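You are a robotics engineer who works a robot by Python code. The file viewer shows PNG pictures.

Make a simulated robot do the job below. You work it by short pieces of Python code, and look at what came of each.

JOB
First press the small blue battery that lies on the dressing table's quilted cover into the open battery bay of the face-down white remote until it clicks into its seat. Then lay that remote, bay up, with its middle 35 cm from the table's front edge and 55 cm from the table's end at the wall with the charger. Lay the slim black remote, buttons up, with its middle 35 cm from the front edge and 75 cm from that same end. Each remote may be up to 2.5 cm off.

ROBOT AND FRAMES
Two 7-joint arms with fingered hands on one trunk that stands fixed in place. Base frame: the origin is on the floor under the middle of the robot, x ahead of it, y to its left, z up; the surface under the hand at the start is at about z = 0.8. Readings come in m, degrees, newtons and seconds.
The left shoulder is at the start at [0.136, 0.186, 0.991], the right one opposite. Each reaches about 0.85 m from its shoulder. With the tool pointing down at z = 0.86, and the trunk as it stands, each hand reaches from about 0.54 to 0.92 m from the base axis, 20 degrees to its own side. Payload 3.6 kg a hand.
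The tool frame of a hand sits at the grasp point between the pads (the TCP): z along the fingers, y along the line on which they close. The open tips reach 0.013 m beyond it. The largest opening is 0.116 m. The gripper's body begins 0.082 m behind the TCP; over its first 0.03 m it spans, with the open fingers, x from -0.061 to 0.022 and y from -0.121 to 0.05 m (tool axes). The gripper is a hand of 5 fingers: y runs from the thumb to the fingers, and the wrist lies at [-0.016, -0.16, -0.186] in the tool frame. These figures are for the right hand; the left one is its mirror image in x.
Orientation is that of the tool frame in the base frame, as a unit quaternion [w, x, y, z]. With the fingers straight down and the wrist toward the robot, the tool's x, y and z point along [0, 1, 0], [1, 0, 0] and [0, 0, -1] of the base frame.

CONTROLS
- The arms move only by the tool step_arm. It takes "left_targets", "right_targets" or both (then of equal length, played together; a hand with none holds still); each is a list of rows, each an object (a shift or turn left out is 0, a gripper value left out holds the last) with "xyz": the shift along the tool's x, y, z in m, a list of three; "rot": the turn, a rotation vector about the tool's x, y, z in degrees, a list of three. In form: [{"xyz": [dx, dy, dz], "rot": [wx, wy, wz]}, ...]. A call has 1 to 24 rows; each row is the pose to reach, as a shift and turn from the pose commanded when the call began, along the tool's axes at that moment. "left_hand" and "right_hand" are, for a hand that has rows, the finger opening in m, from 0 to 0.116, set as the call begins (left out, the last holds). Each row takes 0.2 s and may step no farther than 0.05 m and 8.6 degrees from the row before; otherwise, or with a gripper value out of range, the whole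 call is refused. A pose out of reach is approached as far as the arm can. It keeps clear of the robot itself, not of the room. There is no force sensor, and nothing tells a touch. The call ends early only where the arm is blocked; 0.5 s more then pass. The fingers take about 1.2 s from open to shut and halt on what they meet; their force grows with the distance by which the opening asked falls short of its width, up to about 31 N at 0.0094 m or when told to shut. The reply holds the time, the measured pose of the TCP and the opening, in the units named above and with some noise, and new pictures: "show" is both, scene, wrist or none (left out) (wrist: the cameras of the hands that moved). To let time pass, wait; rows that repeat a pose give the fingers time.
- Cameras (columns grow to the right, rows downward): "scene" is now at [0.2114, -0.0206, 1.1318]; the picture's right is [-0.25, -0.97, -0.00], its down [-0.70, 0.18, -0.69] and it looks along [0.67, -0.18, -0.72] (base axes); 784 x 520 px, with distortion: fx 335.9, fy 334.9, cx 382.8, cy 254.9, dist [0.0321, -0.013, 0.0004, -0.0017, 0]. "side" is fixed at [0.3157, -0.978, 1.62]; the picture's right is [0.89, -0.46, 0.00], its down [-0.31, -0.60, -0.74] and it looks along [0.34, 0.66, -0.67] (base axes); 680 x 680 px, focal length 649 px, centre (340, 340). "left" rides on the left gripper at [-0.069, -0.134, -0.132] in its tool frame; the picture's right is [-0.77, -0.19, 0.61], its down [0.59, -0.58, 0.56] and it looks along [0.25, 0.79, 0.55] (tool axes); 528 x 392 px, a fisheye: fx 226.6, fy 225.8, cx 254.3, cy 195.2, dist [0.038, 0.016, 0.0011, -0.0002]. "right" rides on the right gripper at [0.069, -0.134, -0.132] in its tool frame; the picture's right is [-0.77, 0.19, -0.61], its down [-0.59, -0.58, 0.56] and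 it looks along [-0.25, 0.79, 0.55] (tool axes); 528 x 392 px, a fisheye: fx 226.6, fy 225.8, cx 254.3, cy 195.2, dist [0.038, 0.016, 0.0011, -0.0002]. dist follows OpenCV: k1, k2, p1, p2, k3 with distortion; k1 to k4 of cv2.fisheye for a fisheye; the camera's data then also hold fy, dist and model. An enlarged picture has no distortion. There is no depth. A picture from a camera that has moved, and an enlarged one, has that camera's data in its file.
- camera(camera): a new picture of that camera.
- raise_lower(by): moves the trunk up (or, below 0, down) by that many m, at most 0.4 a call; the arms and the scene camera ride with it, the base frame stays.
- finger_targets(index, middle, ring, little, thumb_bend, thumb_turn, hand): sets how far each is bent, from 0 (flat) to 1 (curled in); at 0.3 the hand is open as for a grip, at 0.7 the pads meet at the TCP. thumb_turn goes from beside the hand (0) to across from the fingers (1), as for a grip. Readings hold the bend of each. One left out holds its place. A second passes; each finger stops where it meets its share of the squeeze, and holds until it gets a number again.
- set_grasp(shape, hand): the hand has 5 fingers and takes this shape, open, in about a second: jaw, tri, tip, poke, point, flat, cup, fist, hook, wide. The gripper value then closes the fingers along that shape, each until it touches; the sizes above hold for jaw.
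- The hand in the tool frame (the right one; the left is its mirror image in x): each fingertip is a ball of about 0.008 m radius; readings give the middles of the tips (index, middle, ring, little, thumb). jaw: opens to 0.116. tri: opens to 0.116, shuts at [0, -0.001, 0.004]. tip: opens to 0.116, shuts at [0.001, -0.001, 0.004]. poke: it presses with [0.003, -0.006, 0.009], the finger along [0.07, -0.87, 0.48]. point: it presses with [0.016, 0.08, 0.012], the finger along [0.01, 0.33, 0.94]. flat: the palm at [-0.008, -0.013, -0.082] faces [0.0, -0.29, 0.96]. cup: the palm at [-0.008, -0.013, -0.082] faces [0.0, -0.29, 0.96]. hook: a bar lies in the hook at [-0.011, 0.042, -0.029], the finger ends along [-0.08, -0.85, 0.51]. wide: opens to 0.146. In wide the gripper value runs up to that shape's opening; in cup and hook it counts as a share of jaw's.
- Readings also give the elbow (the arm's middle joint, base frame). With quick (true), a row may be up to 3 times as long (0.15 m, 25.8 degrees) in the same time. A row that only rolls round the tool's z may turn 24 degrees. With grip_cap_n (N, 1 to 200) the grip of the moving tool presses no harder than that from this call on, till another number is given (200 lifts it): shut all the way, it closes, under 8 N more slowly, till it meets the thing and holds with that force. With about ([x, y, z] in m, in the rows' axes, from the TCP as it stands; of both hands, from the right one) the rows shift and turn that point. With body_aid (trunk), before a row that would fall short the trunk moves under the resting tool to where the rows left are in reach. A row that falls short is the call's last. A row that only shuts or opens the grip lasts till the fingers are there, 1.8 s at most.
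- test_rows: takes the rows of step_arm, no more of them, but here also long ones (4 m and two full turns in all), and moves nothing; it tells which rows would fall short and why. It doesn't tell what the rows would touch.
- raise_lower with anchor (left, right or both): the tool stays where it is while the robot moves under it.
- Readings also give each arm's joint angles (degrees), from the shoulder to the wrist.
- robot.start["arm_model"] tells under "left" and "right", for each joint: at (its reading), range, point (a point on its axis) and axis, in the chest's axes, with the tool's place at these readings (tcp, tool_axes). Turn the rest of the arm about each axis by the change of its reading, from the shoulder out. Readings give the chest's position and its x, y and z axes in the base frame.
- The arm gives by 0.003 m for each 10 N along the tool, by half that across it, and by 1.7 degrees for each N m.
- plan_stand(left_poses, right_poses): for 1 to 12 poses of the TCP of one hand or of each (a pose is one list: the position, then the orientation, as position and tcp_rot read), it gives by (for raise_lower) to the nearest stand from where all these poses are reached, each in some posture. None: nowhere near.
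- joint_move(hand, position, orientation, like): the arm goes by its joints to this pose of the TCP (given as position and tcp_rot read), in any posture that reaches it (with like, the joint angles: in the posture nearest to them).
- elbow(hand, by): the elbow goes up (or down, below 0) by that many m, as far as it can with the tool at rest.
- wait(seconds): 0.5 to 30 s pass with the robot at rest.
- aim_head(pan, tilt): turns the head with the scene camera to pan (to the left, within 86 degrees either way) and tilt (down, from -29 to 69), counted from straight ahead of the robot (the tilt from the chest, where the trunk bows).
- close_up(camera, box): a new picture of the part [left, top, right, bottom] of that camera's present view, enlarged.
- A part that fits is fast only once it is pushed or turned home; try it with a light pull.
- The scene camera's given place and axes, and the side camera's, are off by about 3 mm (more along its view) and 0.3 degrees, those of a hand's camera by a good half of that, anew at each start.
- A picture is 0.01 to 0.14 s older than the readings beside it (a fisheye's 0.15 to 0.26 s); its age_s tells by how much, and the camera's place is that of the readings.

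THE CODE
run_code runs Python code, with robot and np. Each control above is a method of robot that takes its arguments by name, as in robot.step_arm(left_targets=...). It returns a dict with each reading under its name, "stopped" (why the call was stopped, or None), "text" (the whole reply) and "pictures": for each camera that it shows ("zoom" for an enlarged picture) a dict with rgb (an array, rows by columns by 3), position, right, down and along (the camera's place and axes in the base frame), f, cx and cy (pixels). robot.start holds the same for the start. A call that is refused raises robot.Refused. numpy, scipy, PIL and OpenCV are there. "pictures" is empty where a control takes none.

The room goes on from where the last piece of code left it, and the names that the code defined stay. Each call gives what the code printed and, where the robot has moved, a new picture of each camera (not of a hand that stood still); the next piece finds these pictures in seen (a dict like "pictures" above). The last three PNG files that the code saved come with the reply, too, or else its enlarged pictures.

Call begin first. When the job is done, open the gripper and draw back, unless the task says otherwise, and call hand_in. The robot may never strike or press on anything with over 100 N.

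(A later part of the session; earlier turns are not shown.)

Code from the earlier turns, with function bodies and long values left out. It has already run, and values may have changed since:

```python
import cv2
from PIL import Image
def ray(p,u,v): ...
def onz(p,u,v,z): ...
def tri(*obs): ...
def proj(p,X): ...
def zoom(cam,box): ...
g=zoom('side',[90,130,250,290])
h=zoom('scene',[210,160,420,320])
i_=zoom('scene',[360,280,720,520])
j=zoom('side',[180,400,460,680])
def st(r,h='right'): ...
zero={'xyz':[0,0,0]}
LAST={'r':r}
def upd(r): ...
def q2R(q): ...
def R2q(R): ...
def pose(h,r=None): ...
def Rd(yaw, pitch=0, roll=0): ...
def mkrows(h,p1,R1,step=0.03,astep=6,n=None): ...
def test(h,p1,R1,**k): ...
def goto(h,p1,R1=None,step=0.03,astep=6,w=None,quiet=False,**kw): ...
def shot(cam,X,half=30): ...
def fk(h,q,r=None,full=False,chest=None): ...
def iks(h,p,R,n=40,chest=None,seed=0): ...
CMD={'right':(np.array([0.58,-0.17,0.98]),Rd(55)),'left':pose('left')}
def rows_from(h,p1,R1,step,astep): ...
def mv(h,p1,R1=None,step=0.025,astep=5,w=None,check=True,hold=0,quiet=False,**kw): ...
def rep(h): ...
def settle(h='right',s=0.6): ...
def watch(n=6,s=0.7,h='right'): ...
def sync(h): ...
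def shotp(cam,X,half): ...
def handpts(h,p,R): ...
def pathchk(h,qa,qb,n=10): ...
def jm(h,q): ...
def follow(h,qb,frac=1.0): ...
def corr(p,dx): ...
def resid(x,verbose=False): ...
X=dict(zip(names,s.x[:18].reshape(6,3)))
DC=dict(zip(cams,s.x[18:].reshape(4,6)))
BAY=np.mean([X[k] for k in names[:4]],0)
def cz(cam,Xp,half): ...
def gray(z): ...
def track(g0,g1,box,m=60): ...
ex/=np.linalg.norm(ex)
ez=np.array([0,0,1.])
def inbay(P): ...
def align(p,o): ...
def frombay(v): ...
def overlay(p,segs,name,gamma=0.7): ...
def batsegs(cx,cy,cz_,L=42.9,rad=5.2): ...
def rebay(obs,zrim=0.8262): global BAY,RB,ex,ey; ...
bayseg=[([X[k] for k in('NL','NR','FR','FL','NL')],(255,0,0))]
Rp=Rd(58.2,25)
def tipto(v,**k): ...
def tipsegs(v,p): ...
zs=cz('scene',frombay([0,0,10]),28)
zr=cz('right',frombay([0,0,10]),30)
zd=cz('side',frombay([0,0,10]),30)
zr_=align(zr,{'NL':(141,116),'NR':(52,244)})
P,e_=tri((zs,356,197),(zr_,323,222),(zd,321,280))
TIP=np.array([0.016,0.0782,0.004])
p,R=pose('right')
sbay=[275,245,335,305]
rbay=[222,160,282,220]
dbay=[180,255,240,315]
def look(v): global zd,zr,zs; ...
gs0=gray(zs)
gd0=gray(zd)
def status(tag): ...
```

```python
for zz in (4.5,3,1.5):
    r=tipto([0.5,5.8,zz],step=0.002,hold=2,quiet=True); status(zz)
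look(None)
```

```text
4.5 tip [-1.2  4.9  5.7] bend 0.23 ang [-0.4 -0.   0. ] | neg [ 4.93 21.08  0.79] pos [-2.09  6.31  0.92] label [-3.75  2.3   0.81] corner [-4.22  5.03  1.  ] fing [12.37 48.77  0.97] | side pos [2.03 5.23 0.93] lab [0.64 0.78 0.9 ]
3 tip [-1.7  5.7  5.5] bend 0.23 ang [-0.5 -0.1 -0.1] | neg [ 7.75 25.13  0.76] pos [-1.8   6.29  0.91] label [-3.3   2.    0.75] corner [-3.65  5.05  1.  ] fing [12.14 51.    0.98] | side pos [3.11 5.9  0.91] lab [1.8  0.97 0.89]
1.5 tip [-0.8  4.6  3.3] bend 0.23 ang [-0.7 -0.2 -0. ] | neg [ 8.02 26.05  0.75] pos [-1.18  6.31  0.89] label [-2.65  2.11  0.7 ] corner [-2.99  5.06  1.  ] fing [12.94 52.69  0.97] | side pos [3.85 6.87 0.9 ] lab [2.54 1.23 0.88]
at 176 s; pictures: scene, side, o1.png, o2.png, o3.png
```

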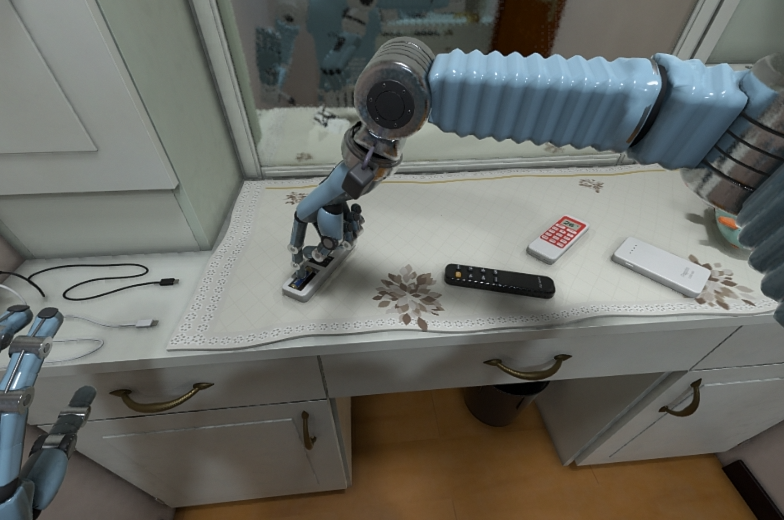

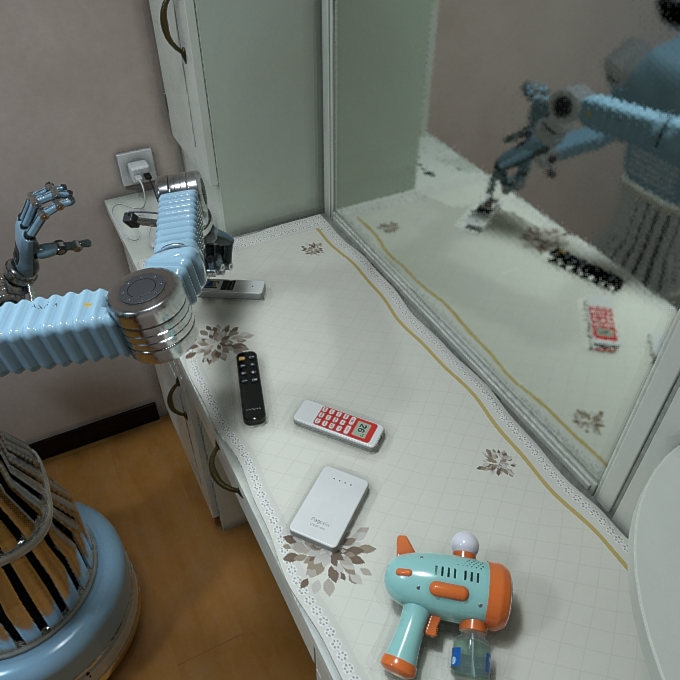

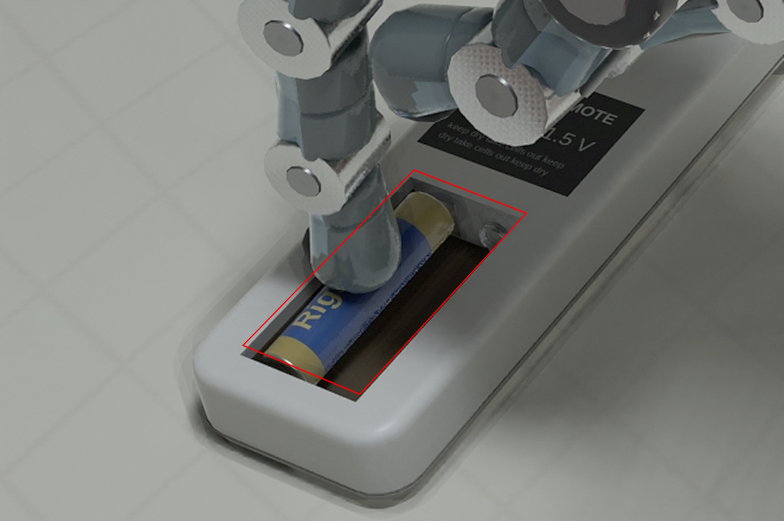

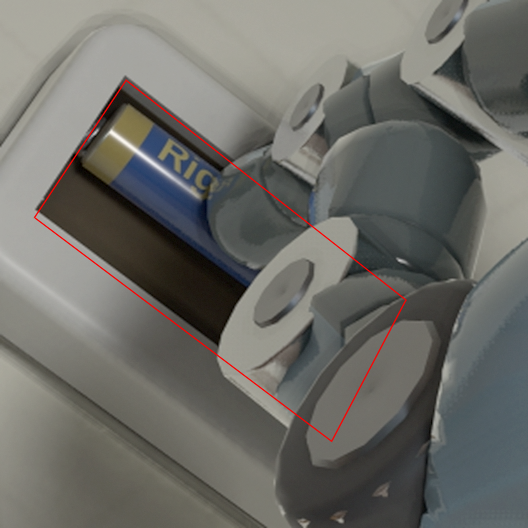

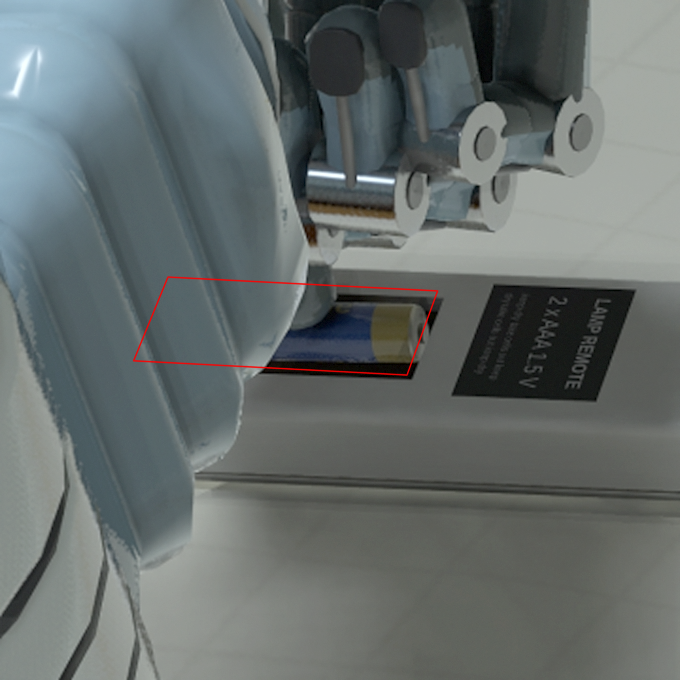

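```python
for zz in (-0.5,-2.5,-4.5):
    r=tipto([1.5,5.8,zz],step=0.002,hold=2,quiet=True); status(zz)
look(None)
```

```text
-0.5 tip [-0.6  5.4 -0.1] bend 0.23 ang [-0.4 -0.2 -0. ] | neg [-13.73 -35.     0.54] pos [ 1.65 13.59  0.86] label [18.05  9.08  0.54] corner [-1.47  4.63  0.99] fing [12.44 60.86  0.97] | side pos [ 5.08 14.89  0.79] lab [2.83 1.87 0.88]
-2.5 tip [0.4 6.6 0.6] bend 0.23 ang [-0.6 -0.1 -0.2] | neg [-10.75 -35.     0.53] pos [ 2.27 20.45  0.83] label [17.77  9.17  0.51] corner [-3.01  4.18  0.99] fing [13.12 65.05  0.96] | side pos [-26.19  22.24   0.65] lab [3.77 1.72 0.88]
-4.5 tip [ 0.3  7.6 -1. ] bend 0.23 ang [-0.9 -0.2 -0.1] | neg [-11.74 -35.     0.57] pos [ 1.73 22.28  0.84] label [17.72 11.18  0.5 ] corner [-3.1   6.36  0.99] fing [15.29 69.07  0.95] | side pos [-24.58  23.78   0.64] lab [3.   3.17 0.89]
at 178 s; pictures: scene, right, side, o1.png, o2.png, o3.png
```

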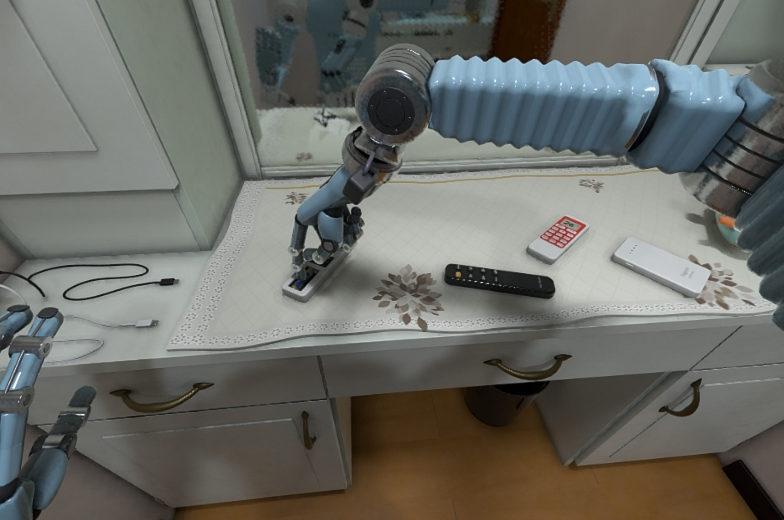

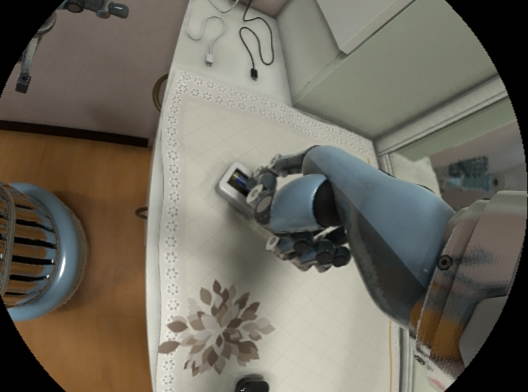

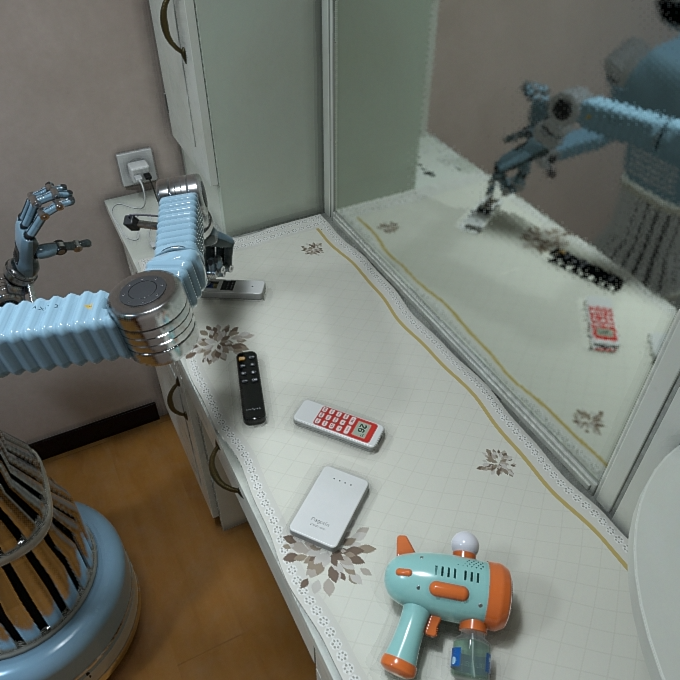

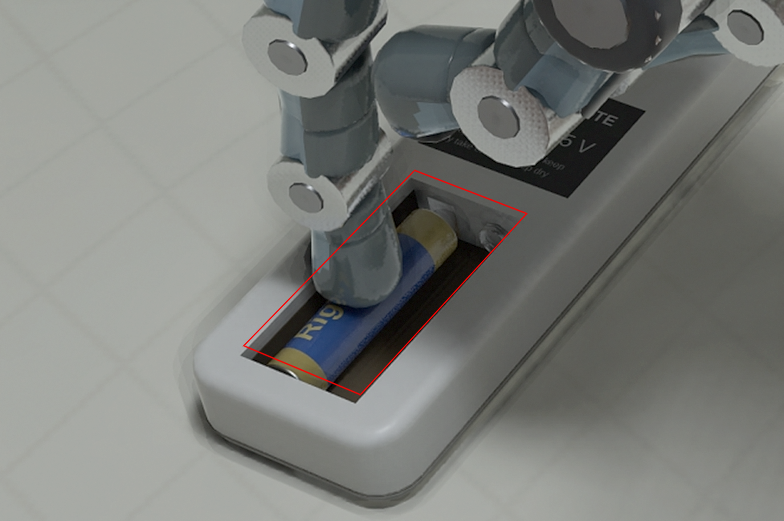

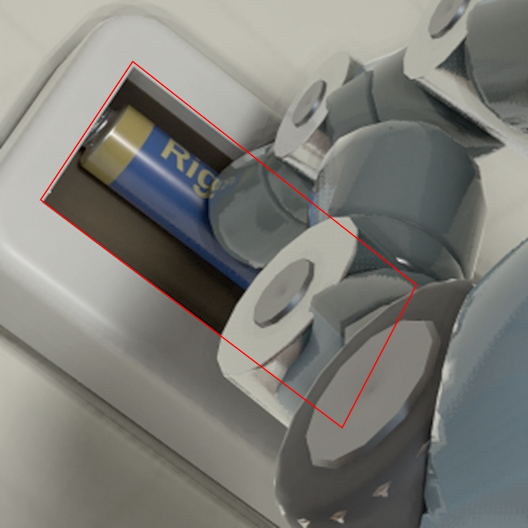

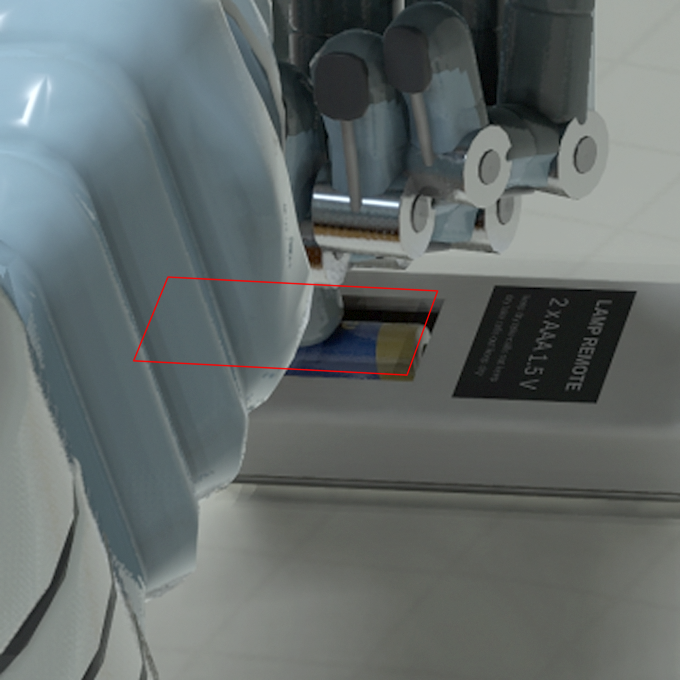

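```python
r=tipto([1.5,5.8,-6.5],step=0.002,hold=3,quiet=True); status(-6.5)
r=tipto([1.0,5.8,20],step=0.003,quiet=True)
r=tipto([20,-35,70],step=0.01,hold=2); settle('right',1.0)
zs=corr(zoom('scene',[278,248,332,302]),DC['scene']); zr=cz('right',BAY,28); zd=corr(zoom('side',dbay),DC['side'])
for p,n in((zs,'o1'),(zr,'o2'),(zd,'o3')): overlay(p,[],n+'.png')
```

```text
-6.5 tip [-0.2  5.3  0. ] bend 0.23 ang [-1.  0. -0.] | neg [ -8.39 -35.     0.56] pos [ 2.05 22.09  0.84] label [18.15 10.23  0.46] corner [-2.81  5.35  0.99] fing [ 8.87 67.05  0.96] | side pos [-25.55  24.16   0.63] lab [3.75 2.56 0.87]
right at [ 0.5331 -0.033   0.9312] err [ 1.8 -2.6 -1.7] ang [ 0.05 -0.18 -0.02] w 0.1082 q [105.9, 60.4, -68.6, 102.6, 100.8, -74.3, 9.0] chest [0.0693, 0.0, 1.039]
right at [ 0.533  -0.0329  0.931 ] err [ 1.7 -2.5 -1.9] ang [ 0.05 -0.18 -0.02] w 0.1082 q [105.9, 60.3, -68.6, 102.5, 100.8, -74.3, 9.0] chest [0.0693, 0.0, 1.0391]
at 185 s; pictures: scene, right, side, o1.png, o2.png, o3.png
```

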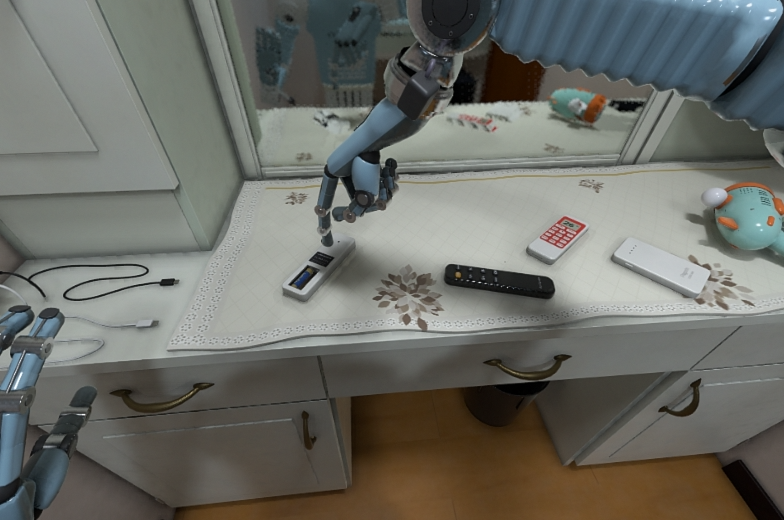

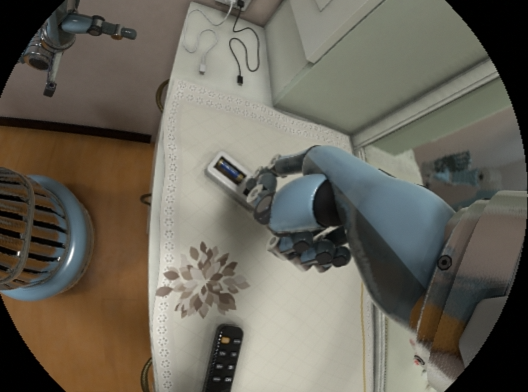

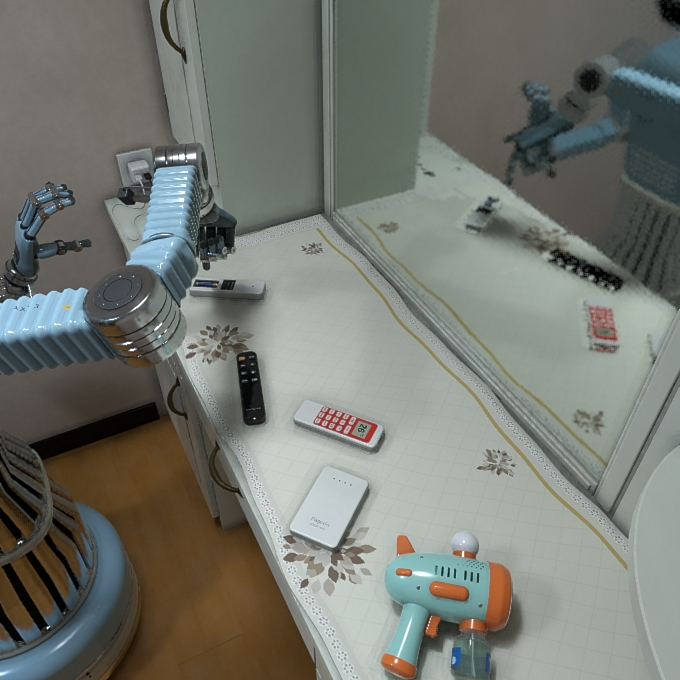

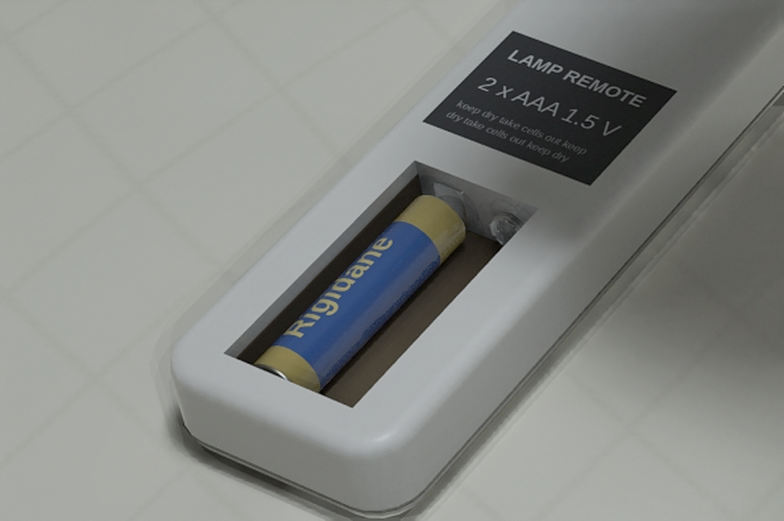

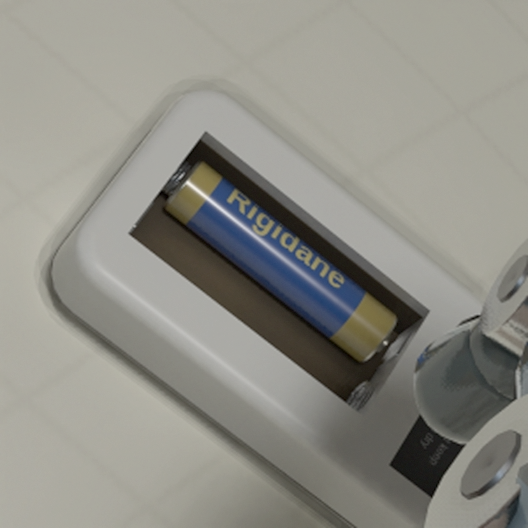

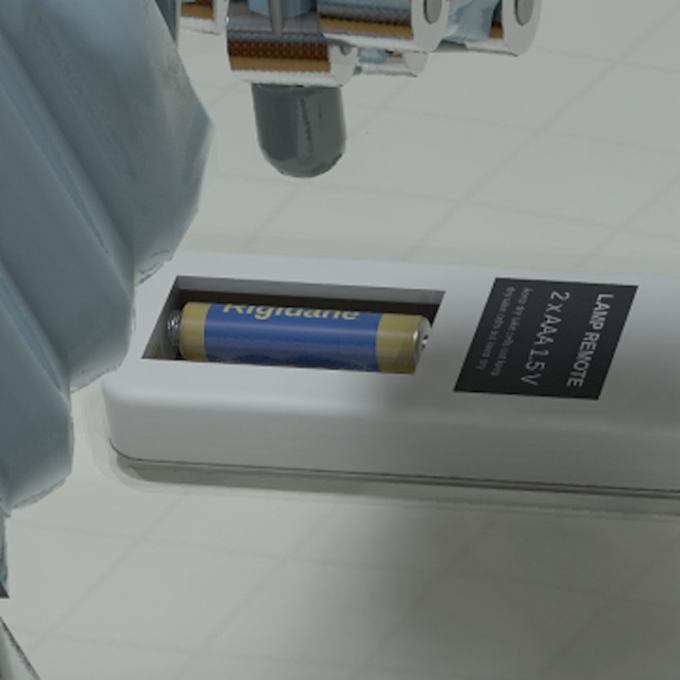

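```python
zs_,zr_,zd_=rebay([(zs,{'NL':(222,353),'NR':(353,407),'FR':(539,208),'FL':(415,160)}),(zr,{'NL':(206,131),'NR':(128,233),'FR':(358,412),'FL':(429,311)}),(zd,{'FL':(446,290),'FR':(415,375),'NR':(141,358),'NL':(176,276)})])
P,e_=tri((zr_,183,188),(zd_,183,332)); print('neg',inbay(P),e_)
P,e_=tri((zs_,441,219),(zr_,381,339),(zd_,421,345)); print('pos',inbay(P),e_)
P,e_=tri((zr_,177,180),(zd_,173,325)); print('spring L',inbay(P),e_)
bayseg=[([X[k] for k in('NL','NR','FR','FL','NL')],(255,0,0))]
for p,n in((zs_,'o1'),(zr_,'o2'),(zd_,'o3')): overlay(p,bayseg+batsegs(0,5.6,-6.6),n+'.png')
```

```text
bay [0.5564 0.0772 0.8262] -32.388797672722454
  shift [[0.1, -0.6, -0.1], [-0.1, -0.2, -0.1], [0.0, -0.4, -0.0], [0.1, -0.5, 0.1]]
  shift [[0.2, 0.3, 0.2], [0.2, 0.3, 0.2], [1.2, -0.5, 0.4], [0.5, 0.2, 0.3]]
  shift [[-0.6, 0.3, 0.2], [-0.7, 0.4, 0.3], [-0.6, 0.3, 0.2], [-0.4, 0.4, 0.4]]
neg [-21.6   4.   -5.8] [0.0005, 0.0005]
pos [20.9  5.8 -7.4] [0.0003, 0.0006, 0.0004]
spring L [-23.2   3.5  -4.1] [0.0004, 0.0004]
at 185 s; pictures: o1.png, o2.png, o3.png
```

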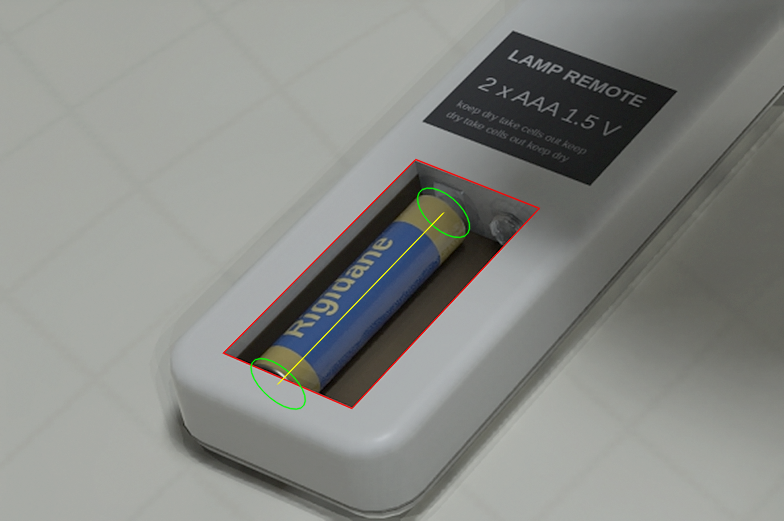

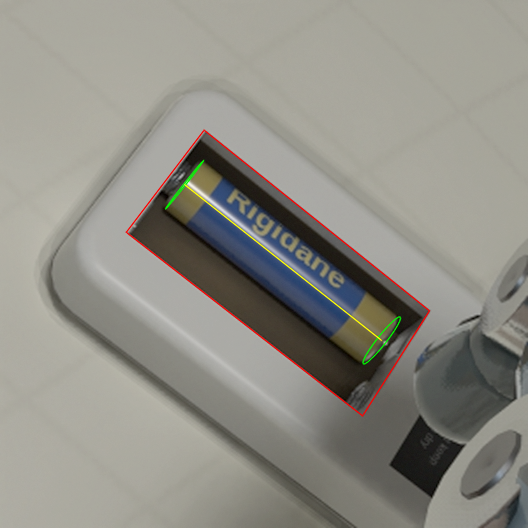

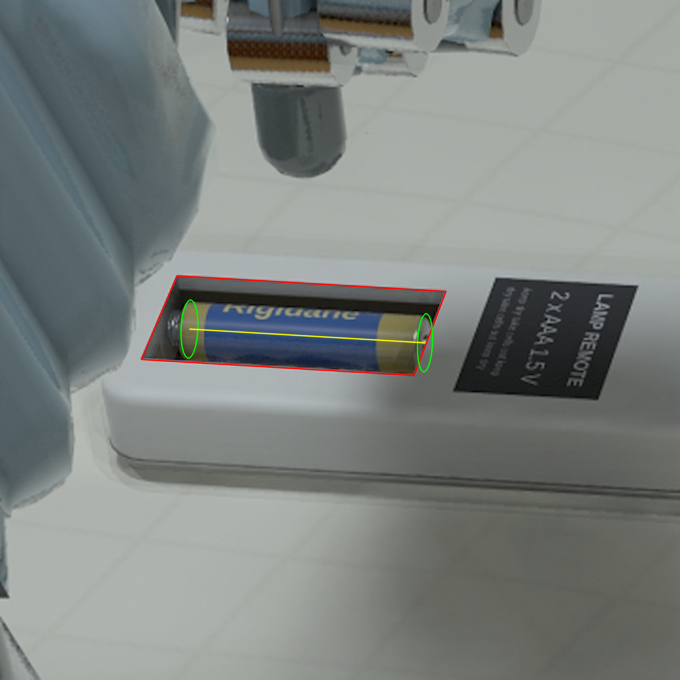

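```python
r=mv('right',[0.60,-0.20,0.99],Rd(50),step=0.015)
r=upd(robot.set_grasp(shape='jaw',hand='right')); settle()
A1=corr(zoom('scene',[265,222,375,312]),DC['scene']); A2=corr(zoom('scene',[435,245,565,315]),DC['scene']); A3=corr(zoom('side',[180,240,280,340]),DC['side'])
```

```text
right at [ 0.5983 -0.2005  0.9909] err [-1.7 -0.5  0.9] ang [ 0.36 -0.01  0.13] w 0.1082 q [86.1, 88.2, -54.0, 97.6, 117.3, -56.5, -20.4] chest [0.0693, -0.0005, 1.0418]
right at [ 0.5987 -0.2006  0.9906] err [-1.3 -0.6  0.6] ang [ 0.18 -0.19  0.24] w 0.1147 q [86.1, 88.1, -54.0, 97.4, 117.3, -56.6, -20.5] chest [0.0693, -0.0005, 1.0418]
at 189 s; pictures: scene, right, side, 400_zoom.png, 401_zoom.png, 402_zoom.png
```

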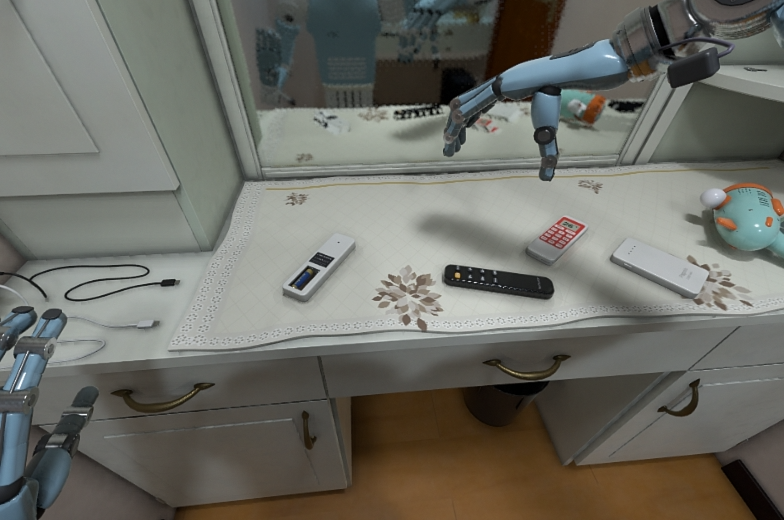

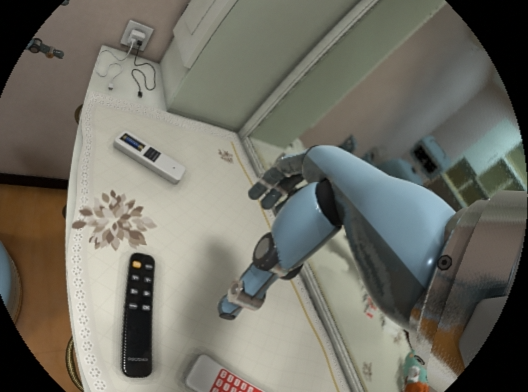

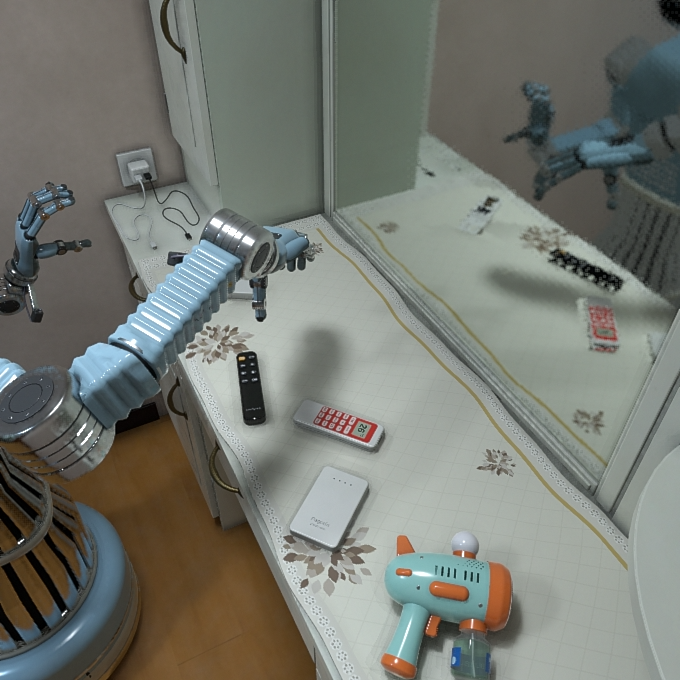

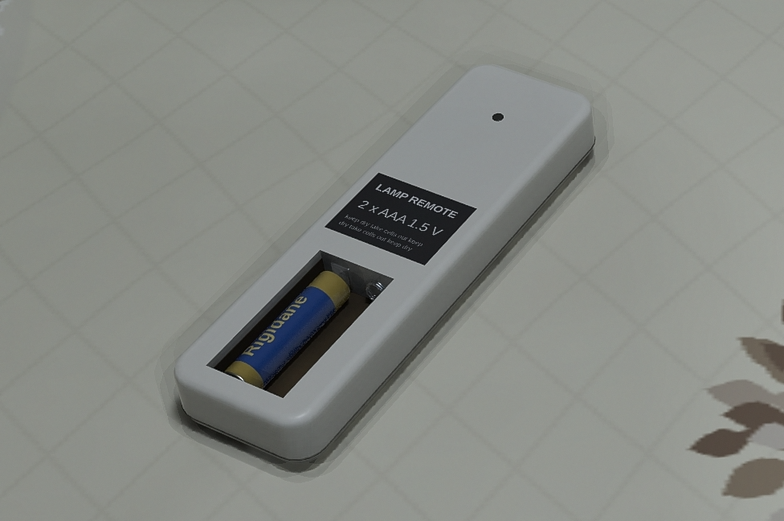

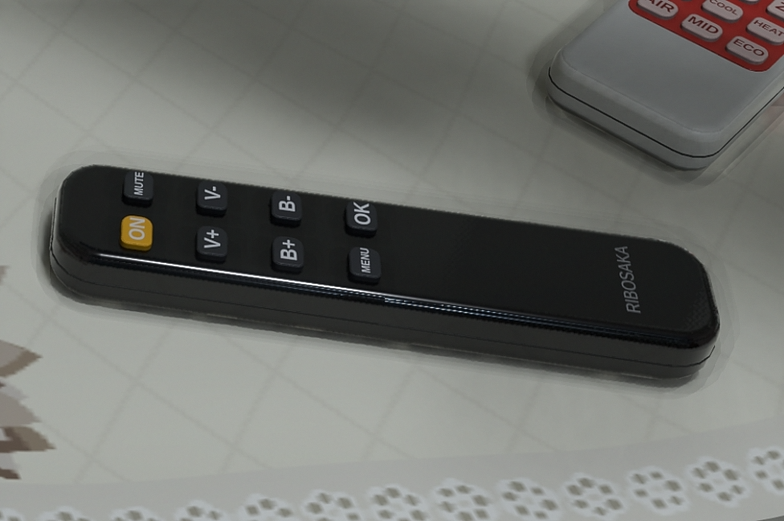

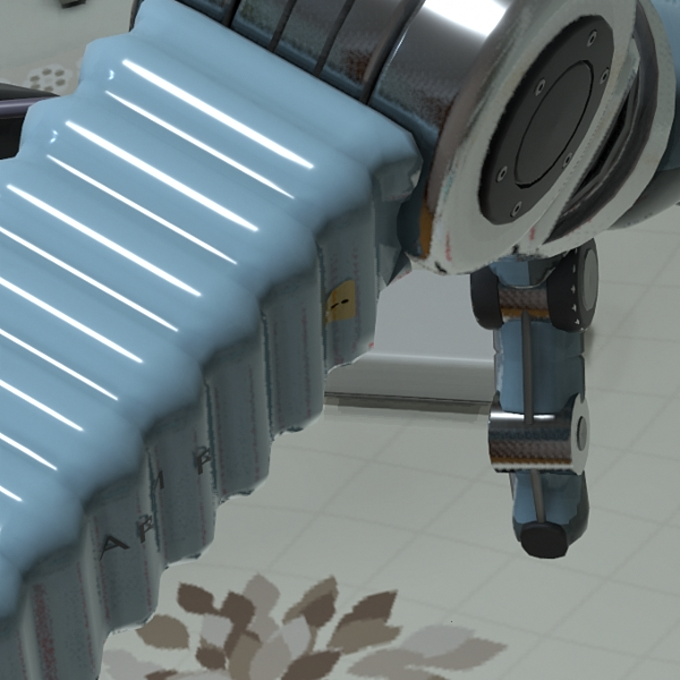

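```python
def rect(p,c,z,half=0.11,ppm=2600,gamma=0.7,grid=0.02):
    n=int(2*half*ppm); g_=(np.arange(n)+0.5)/ppm-half
    YY,XX=np.meshgrid(c[1]-g_,c[0]-g_)   # up = +x, left = +y
    uv=proj(p,np.stack([XX.ravel(),YY.ravel(),np.full(XX.size,z)],1)).reshape(n,n,2).astype(np.float32)
    im=cv2.remap(np.ascontiguousarray(p['rgb']),uv[...,0],uv[...,1],cv2.INTER_LINEAR); im=(255*(im/255.)**gamma).astype(np.uint8)
    cv2.drawMarker(im,(n//2,n//2),(255,0,0),cv2.MARKER_CROSS,20,1)
    return im
def boxsegs(c,hd,L,W,z,col=(0,255,0)):
    u=np.array([np.cos(np.radians(hd)),np.sin(np.radians(hd)),0]); v=np.cross(ez,u); c=np.array([c[0],c[1],z])
    return [([c+a*L/2*u+b*W/2*v for a,b in((1,1),(1,-1),(-1,-1),(-1,1),(1,1))],col)]
A4=corr(zoom('side',[205,345,295,435]),DC['side']); A5=corr(zoom('right',[75,250,205,380]),DC['right'])
print('hole',inbay(onz(A1,498,117,0.8262)))
for uv in((540,78),(235,412),(430,130),(500,228)): print(uv,inbay(onz(A1,*uv,0.8245)))
Image.fromarray(np.concatenate([rect(A2,(0.53,-0.22),0.819),rect(A4,(0.53,-0.22),0.819)],1)).save('o1.png')
overlay(A5,[],'o2.png'); overlay(A4,[],'o3.png')
```

```text
hole [95.1  0.3  0. ]
(540, 78) [118.5   0.4  -1.7]
(235, 412) [-33.   -3.2  -1.7]
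(430, 130) [82.3 16.2 -1.7]
(500, 228) [ 56.1 -25.5  -1.7]
at 189 s; pictures: o1.png, o2.png, o3.png
```

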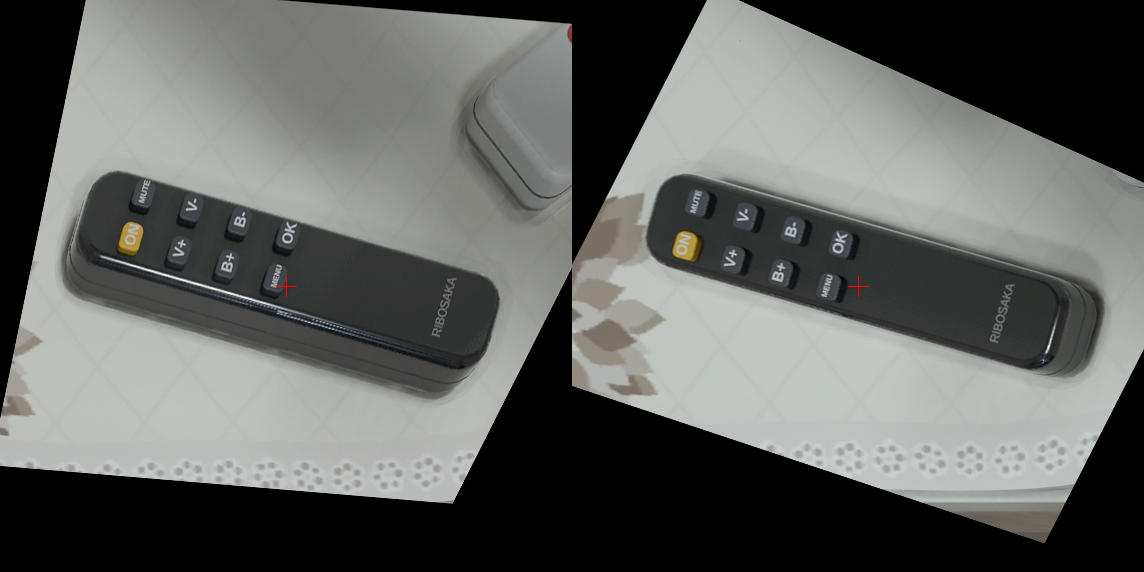

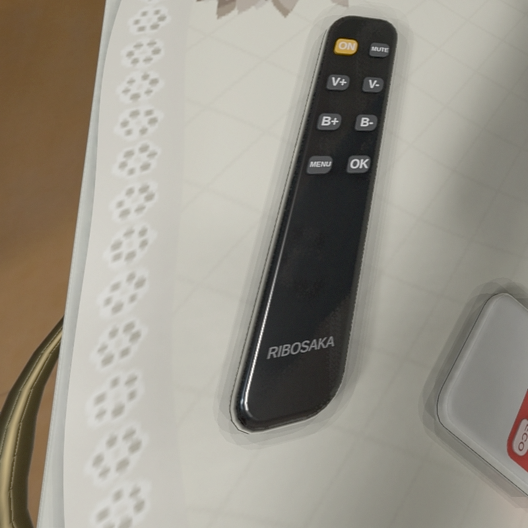

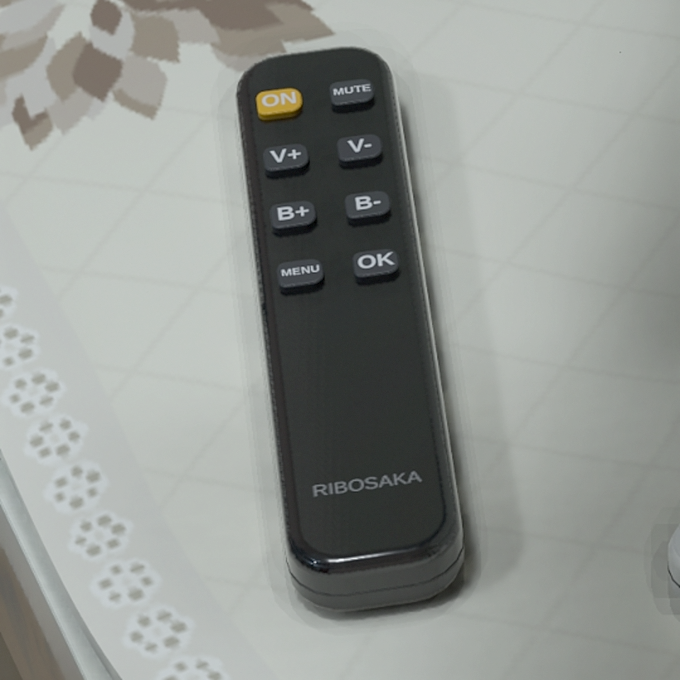

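```python
pts={'ON':((A2,137,229),(A4,279,100),(A5,346,46)),'MUTE':((A2,139,184),(A4,352,90),(A5,380,49)),'MENU':((A2,365,261),(A4,300,271),(A5,320,164)),'OK':((A2,362,213),(A4,376,261),(A5,359,164)),'logo':((A2,628,279),(A4,367,484),(A5,301,348))}
K={k:tri(*o) for k,o in pts.items()}
for k in K: print(k,K[k])
u=(K['ON'][0]+K['MUTE'][0])/2-K['logo'][0]; hdB=np.degrees(np.arctan2(u[1],u[0])); print(hdB)
WC=frombay([42.3,0,0]); hdW=np.degrees(np.arctan2(ex[1],ex[0])); print(WC,hdW)
BC=np.array([0.5335,-0.2185,0.822])
overlay(A1,boxsegs(WC,hdW,0.153,0.042,0.8245)+boxsegs(WC,hdW,0.153,0.042,0.808,(255,0,0)),'o1.png')
overlay(A2,boxsegs(BC,hdB,0.16,0.036,0.8205)+boxsegs(BC,hdB,0.16,0.036,0.806,(255,0,0)),'o2.png')
overlay(A4,boxsegs(BC,hdB,0.16,0.036,0.8205)+boxsegs(BC,hdB,0.16,0.036,0.806,(255,0,0)),'o3.png')
```

```text
ON (array([ 0.5442, -0.1585,  0.8243]), [0.0002, 0.0002, 0.0003])
MUTE (array([ 0.5608, -0.1631,  0.8243]), [0.0003, 0.0002, 0.0005])
MENU (array([ 0.5286, -0.2132,  0.8242]), [0.0002, 0.0002, 0.0003])
OK (array([ 0.5451, -0.2181,  0.8243]), [0.0002, 0.0002, 0.0002])
logo (array([ 0.5187, -0.2784,  0.8222]), [0.0002, 0.0001, 0.0002])
73.96801810646518
[0.5921 0.0546 0.8262] -32.388797672722454
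at 189 s; pictures: o1.png, o2.png, o3.png
```

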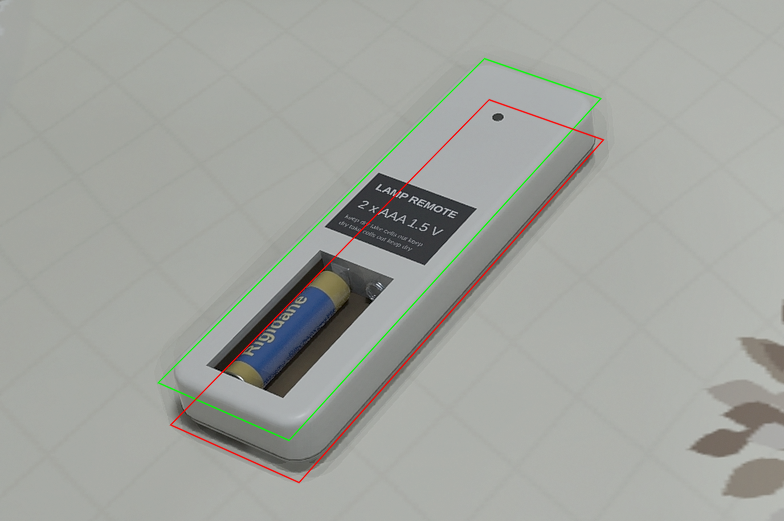

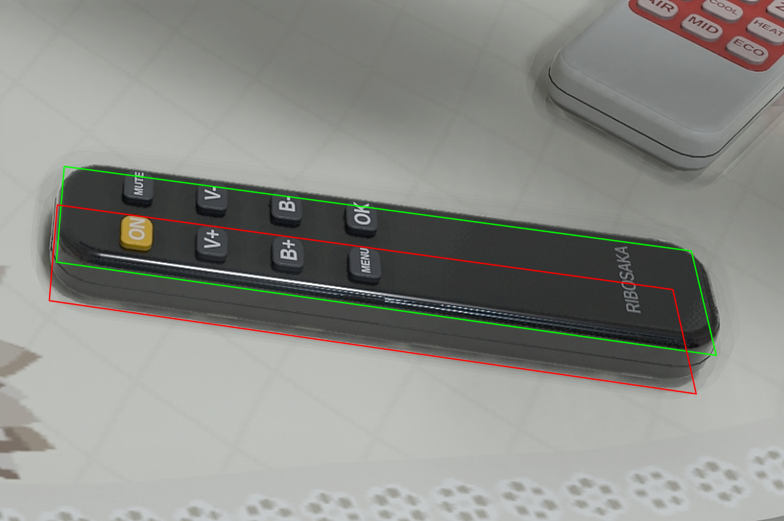

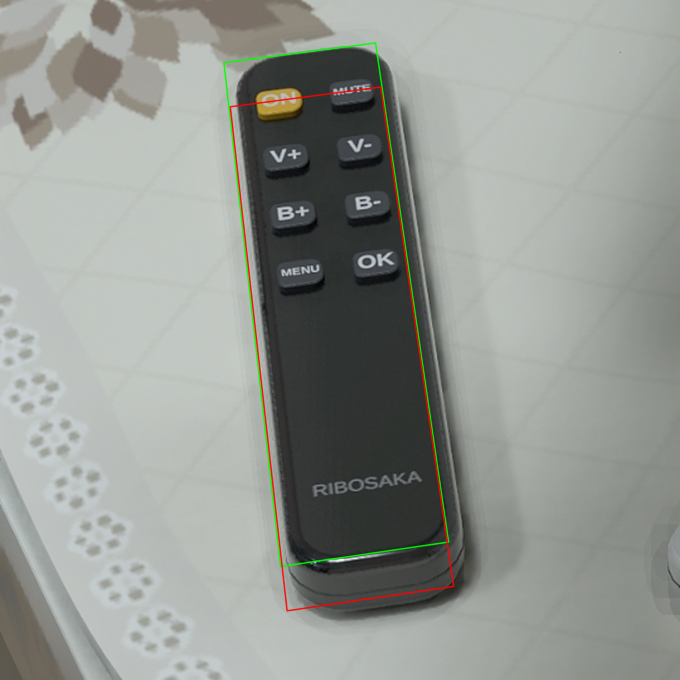

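```python
hc,gc,ic,jc=corr(h,DC['scene']),corr(g,DC['side']),corr(i_,DC['scene']),corr(j,DC['side'])
print('corner',tri((hc,109,210),(gc,61,300)),'back',tri((hc,384,61),(gc,414,220)))
for p,u_,v_ in [(hc,400,368),(hc,660,514),(ic,0,35),(ic,300,197),(ic,600,358),(ic,783,459),(gc,190,572),(jc,46,0)]: print(onz(p,u_,v_,0.801))
r=upd(robot.set_grasp(shape='tri',hand='right')); sync('right')
r=mv('right',[WC[0],WC[1],0.88],Rd(57.6),step=0.015,w=0.07)
r=mv('right',[WC[0],WC[1],0.845],step=0.008,hold=2); settle()
z1=cz('scene',WC,50)
```

```text
corner (array([0.45  , 0.5471, 0.8005]), [0.0002, 0.0002]) back (array([0.6607, 0.5463, 0.8007]), [0.0001, 0.0001])
[0.4481 0.3316 0.801 ]
[0.4452 0.1895 0.801 ]
[0.4475 0.2546 0.801 ]
[0.4468 0.0606 0.801 ]
[ 0.4467 -0.0728  0.801 ]
[ 0.4456 -0.1356  0.801 ]
[0.4495 0.2445 0.801 ]
[ 0.4488 -0.1984  0.801 ]
right at [0.5927 0.0575 0.8785] err [ 0.6  2.9 -1.5] ang [-0.14 -0.08 -0.24] w 0.0696 q [93.9, 55.9, -69.9, 103.7, 81.3, -42.9, 15.3] chest [0.0706, -0.0002, 1.0371]
right at [0.5933 0.0578 0.8452] err [1.2 3.2 0.2] ang [-0.25 -0.05 -0.24] w 0.0696 q [91.4, 55.0, -72.5, 103.4, 77.7, -39.3, 16.1] chest [0.0706, -0.0001, 1.0371]
right at [0.5933 0.0577 0.8454] err [1.2 3.1 0.4] ang [-0.14 -0.08 -0.24] w 0.0696 q [91.5, 55.0, -72.5, 103.4, 77.7, -39.3, 16.1] chest [0.0707, -0.0001, 1.0371]
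at 197 s; pictures: scene, right, side, 413_zoom.png
```

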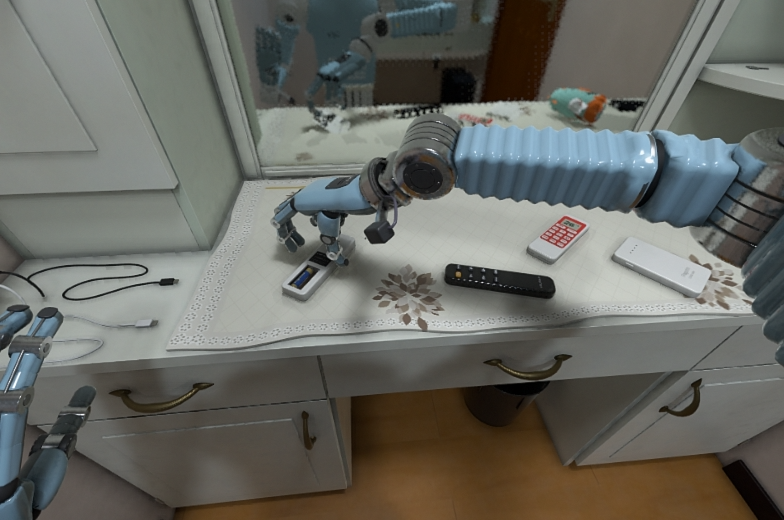

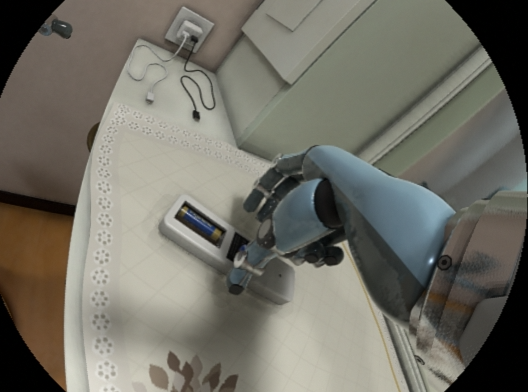

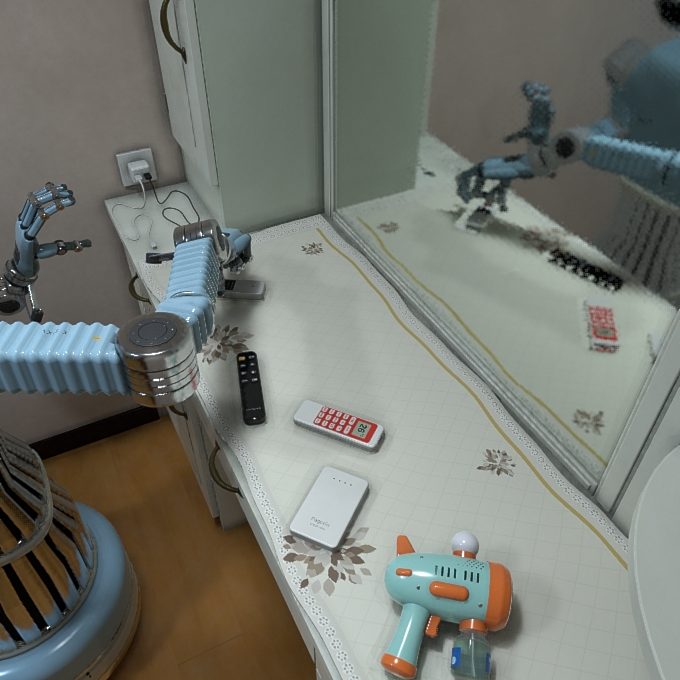

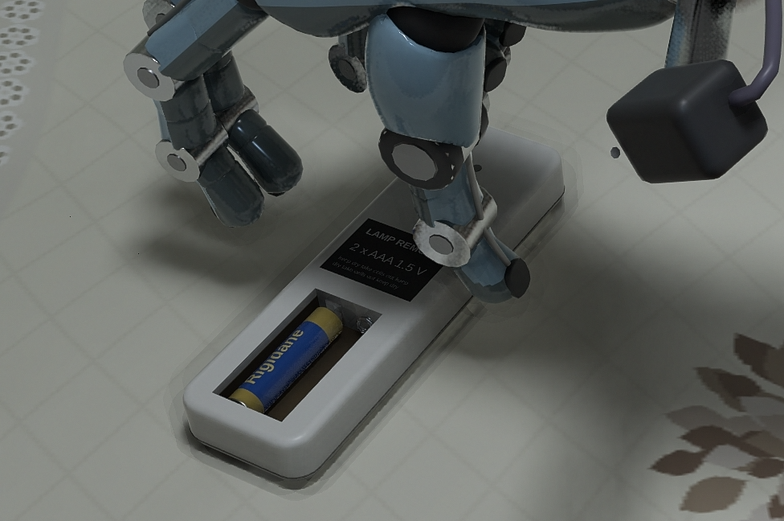

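```python
TW=np.array([0.798,-0.003]); TB=np.array([0.798,-0.203])
r=mv('right',[WC[0]-0.0005,WC[1]-0.002,0.821],step=0.005,hold=2,w=0.06)
z1=cz('scene',WC,50)
r=upd(robot.step_arm(right_targets=[zero]*3,right_hand=0.05,grip_cap_n=7)); print(r['right_width'])
r=upd(robot.step_arm(right_targets=[zero]*4,right_hand=0.0,grip_cap_n=7)); print(r['right_width'])
r=upd(robot.step_arm(right_targets=[zero]*3,right_hand=0.0,grip_cap_n=14)); st(r)
z1=cz('scene',WC,50); rb2=[165,170,305,310]; G0=zoom('right',rb2)
```

```text
right at [0.5915 0.0548 0.8223] err [-0.1  2.2  1.3] ang [-0.14 -0.08 -0.24] w 0.06 q [88.8, 54.5, -73.3, 103.4, 74.7, -37.6, 16.6] chest [0.0706, -0.0001, 1.0371]
0.0504
0.0442
t 201.7 stopped None
  position [0.5917, 0.0548, 0.8225]
  tcp_rot [0.001, 0.277, 0.961, 0.002]
  width 0.0421
  shape tri
  bend [0.55, 0.55, 1.0, 1.0, 0.56, 1.0]
  fingertips [[0.0105, 0.0296, 0.0055], [-0.0095, 0.0289, 0.0045], [-0.0259, -0.0246, -0.0645], [-0.0372, -0.0266, -0.0719], [0.0004, -0.0303, 0.0049]]
  joint angles [88.9, 54.5, -73.3, 103.4, 74.7, -37.6, 16.6]
  elbow [0.3849, -0.3444, 1.0329]
at 202 s; pictures: scene, right, side, 418_zoom.png, 423_zoom.png, 424_zoom.png
```

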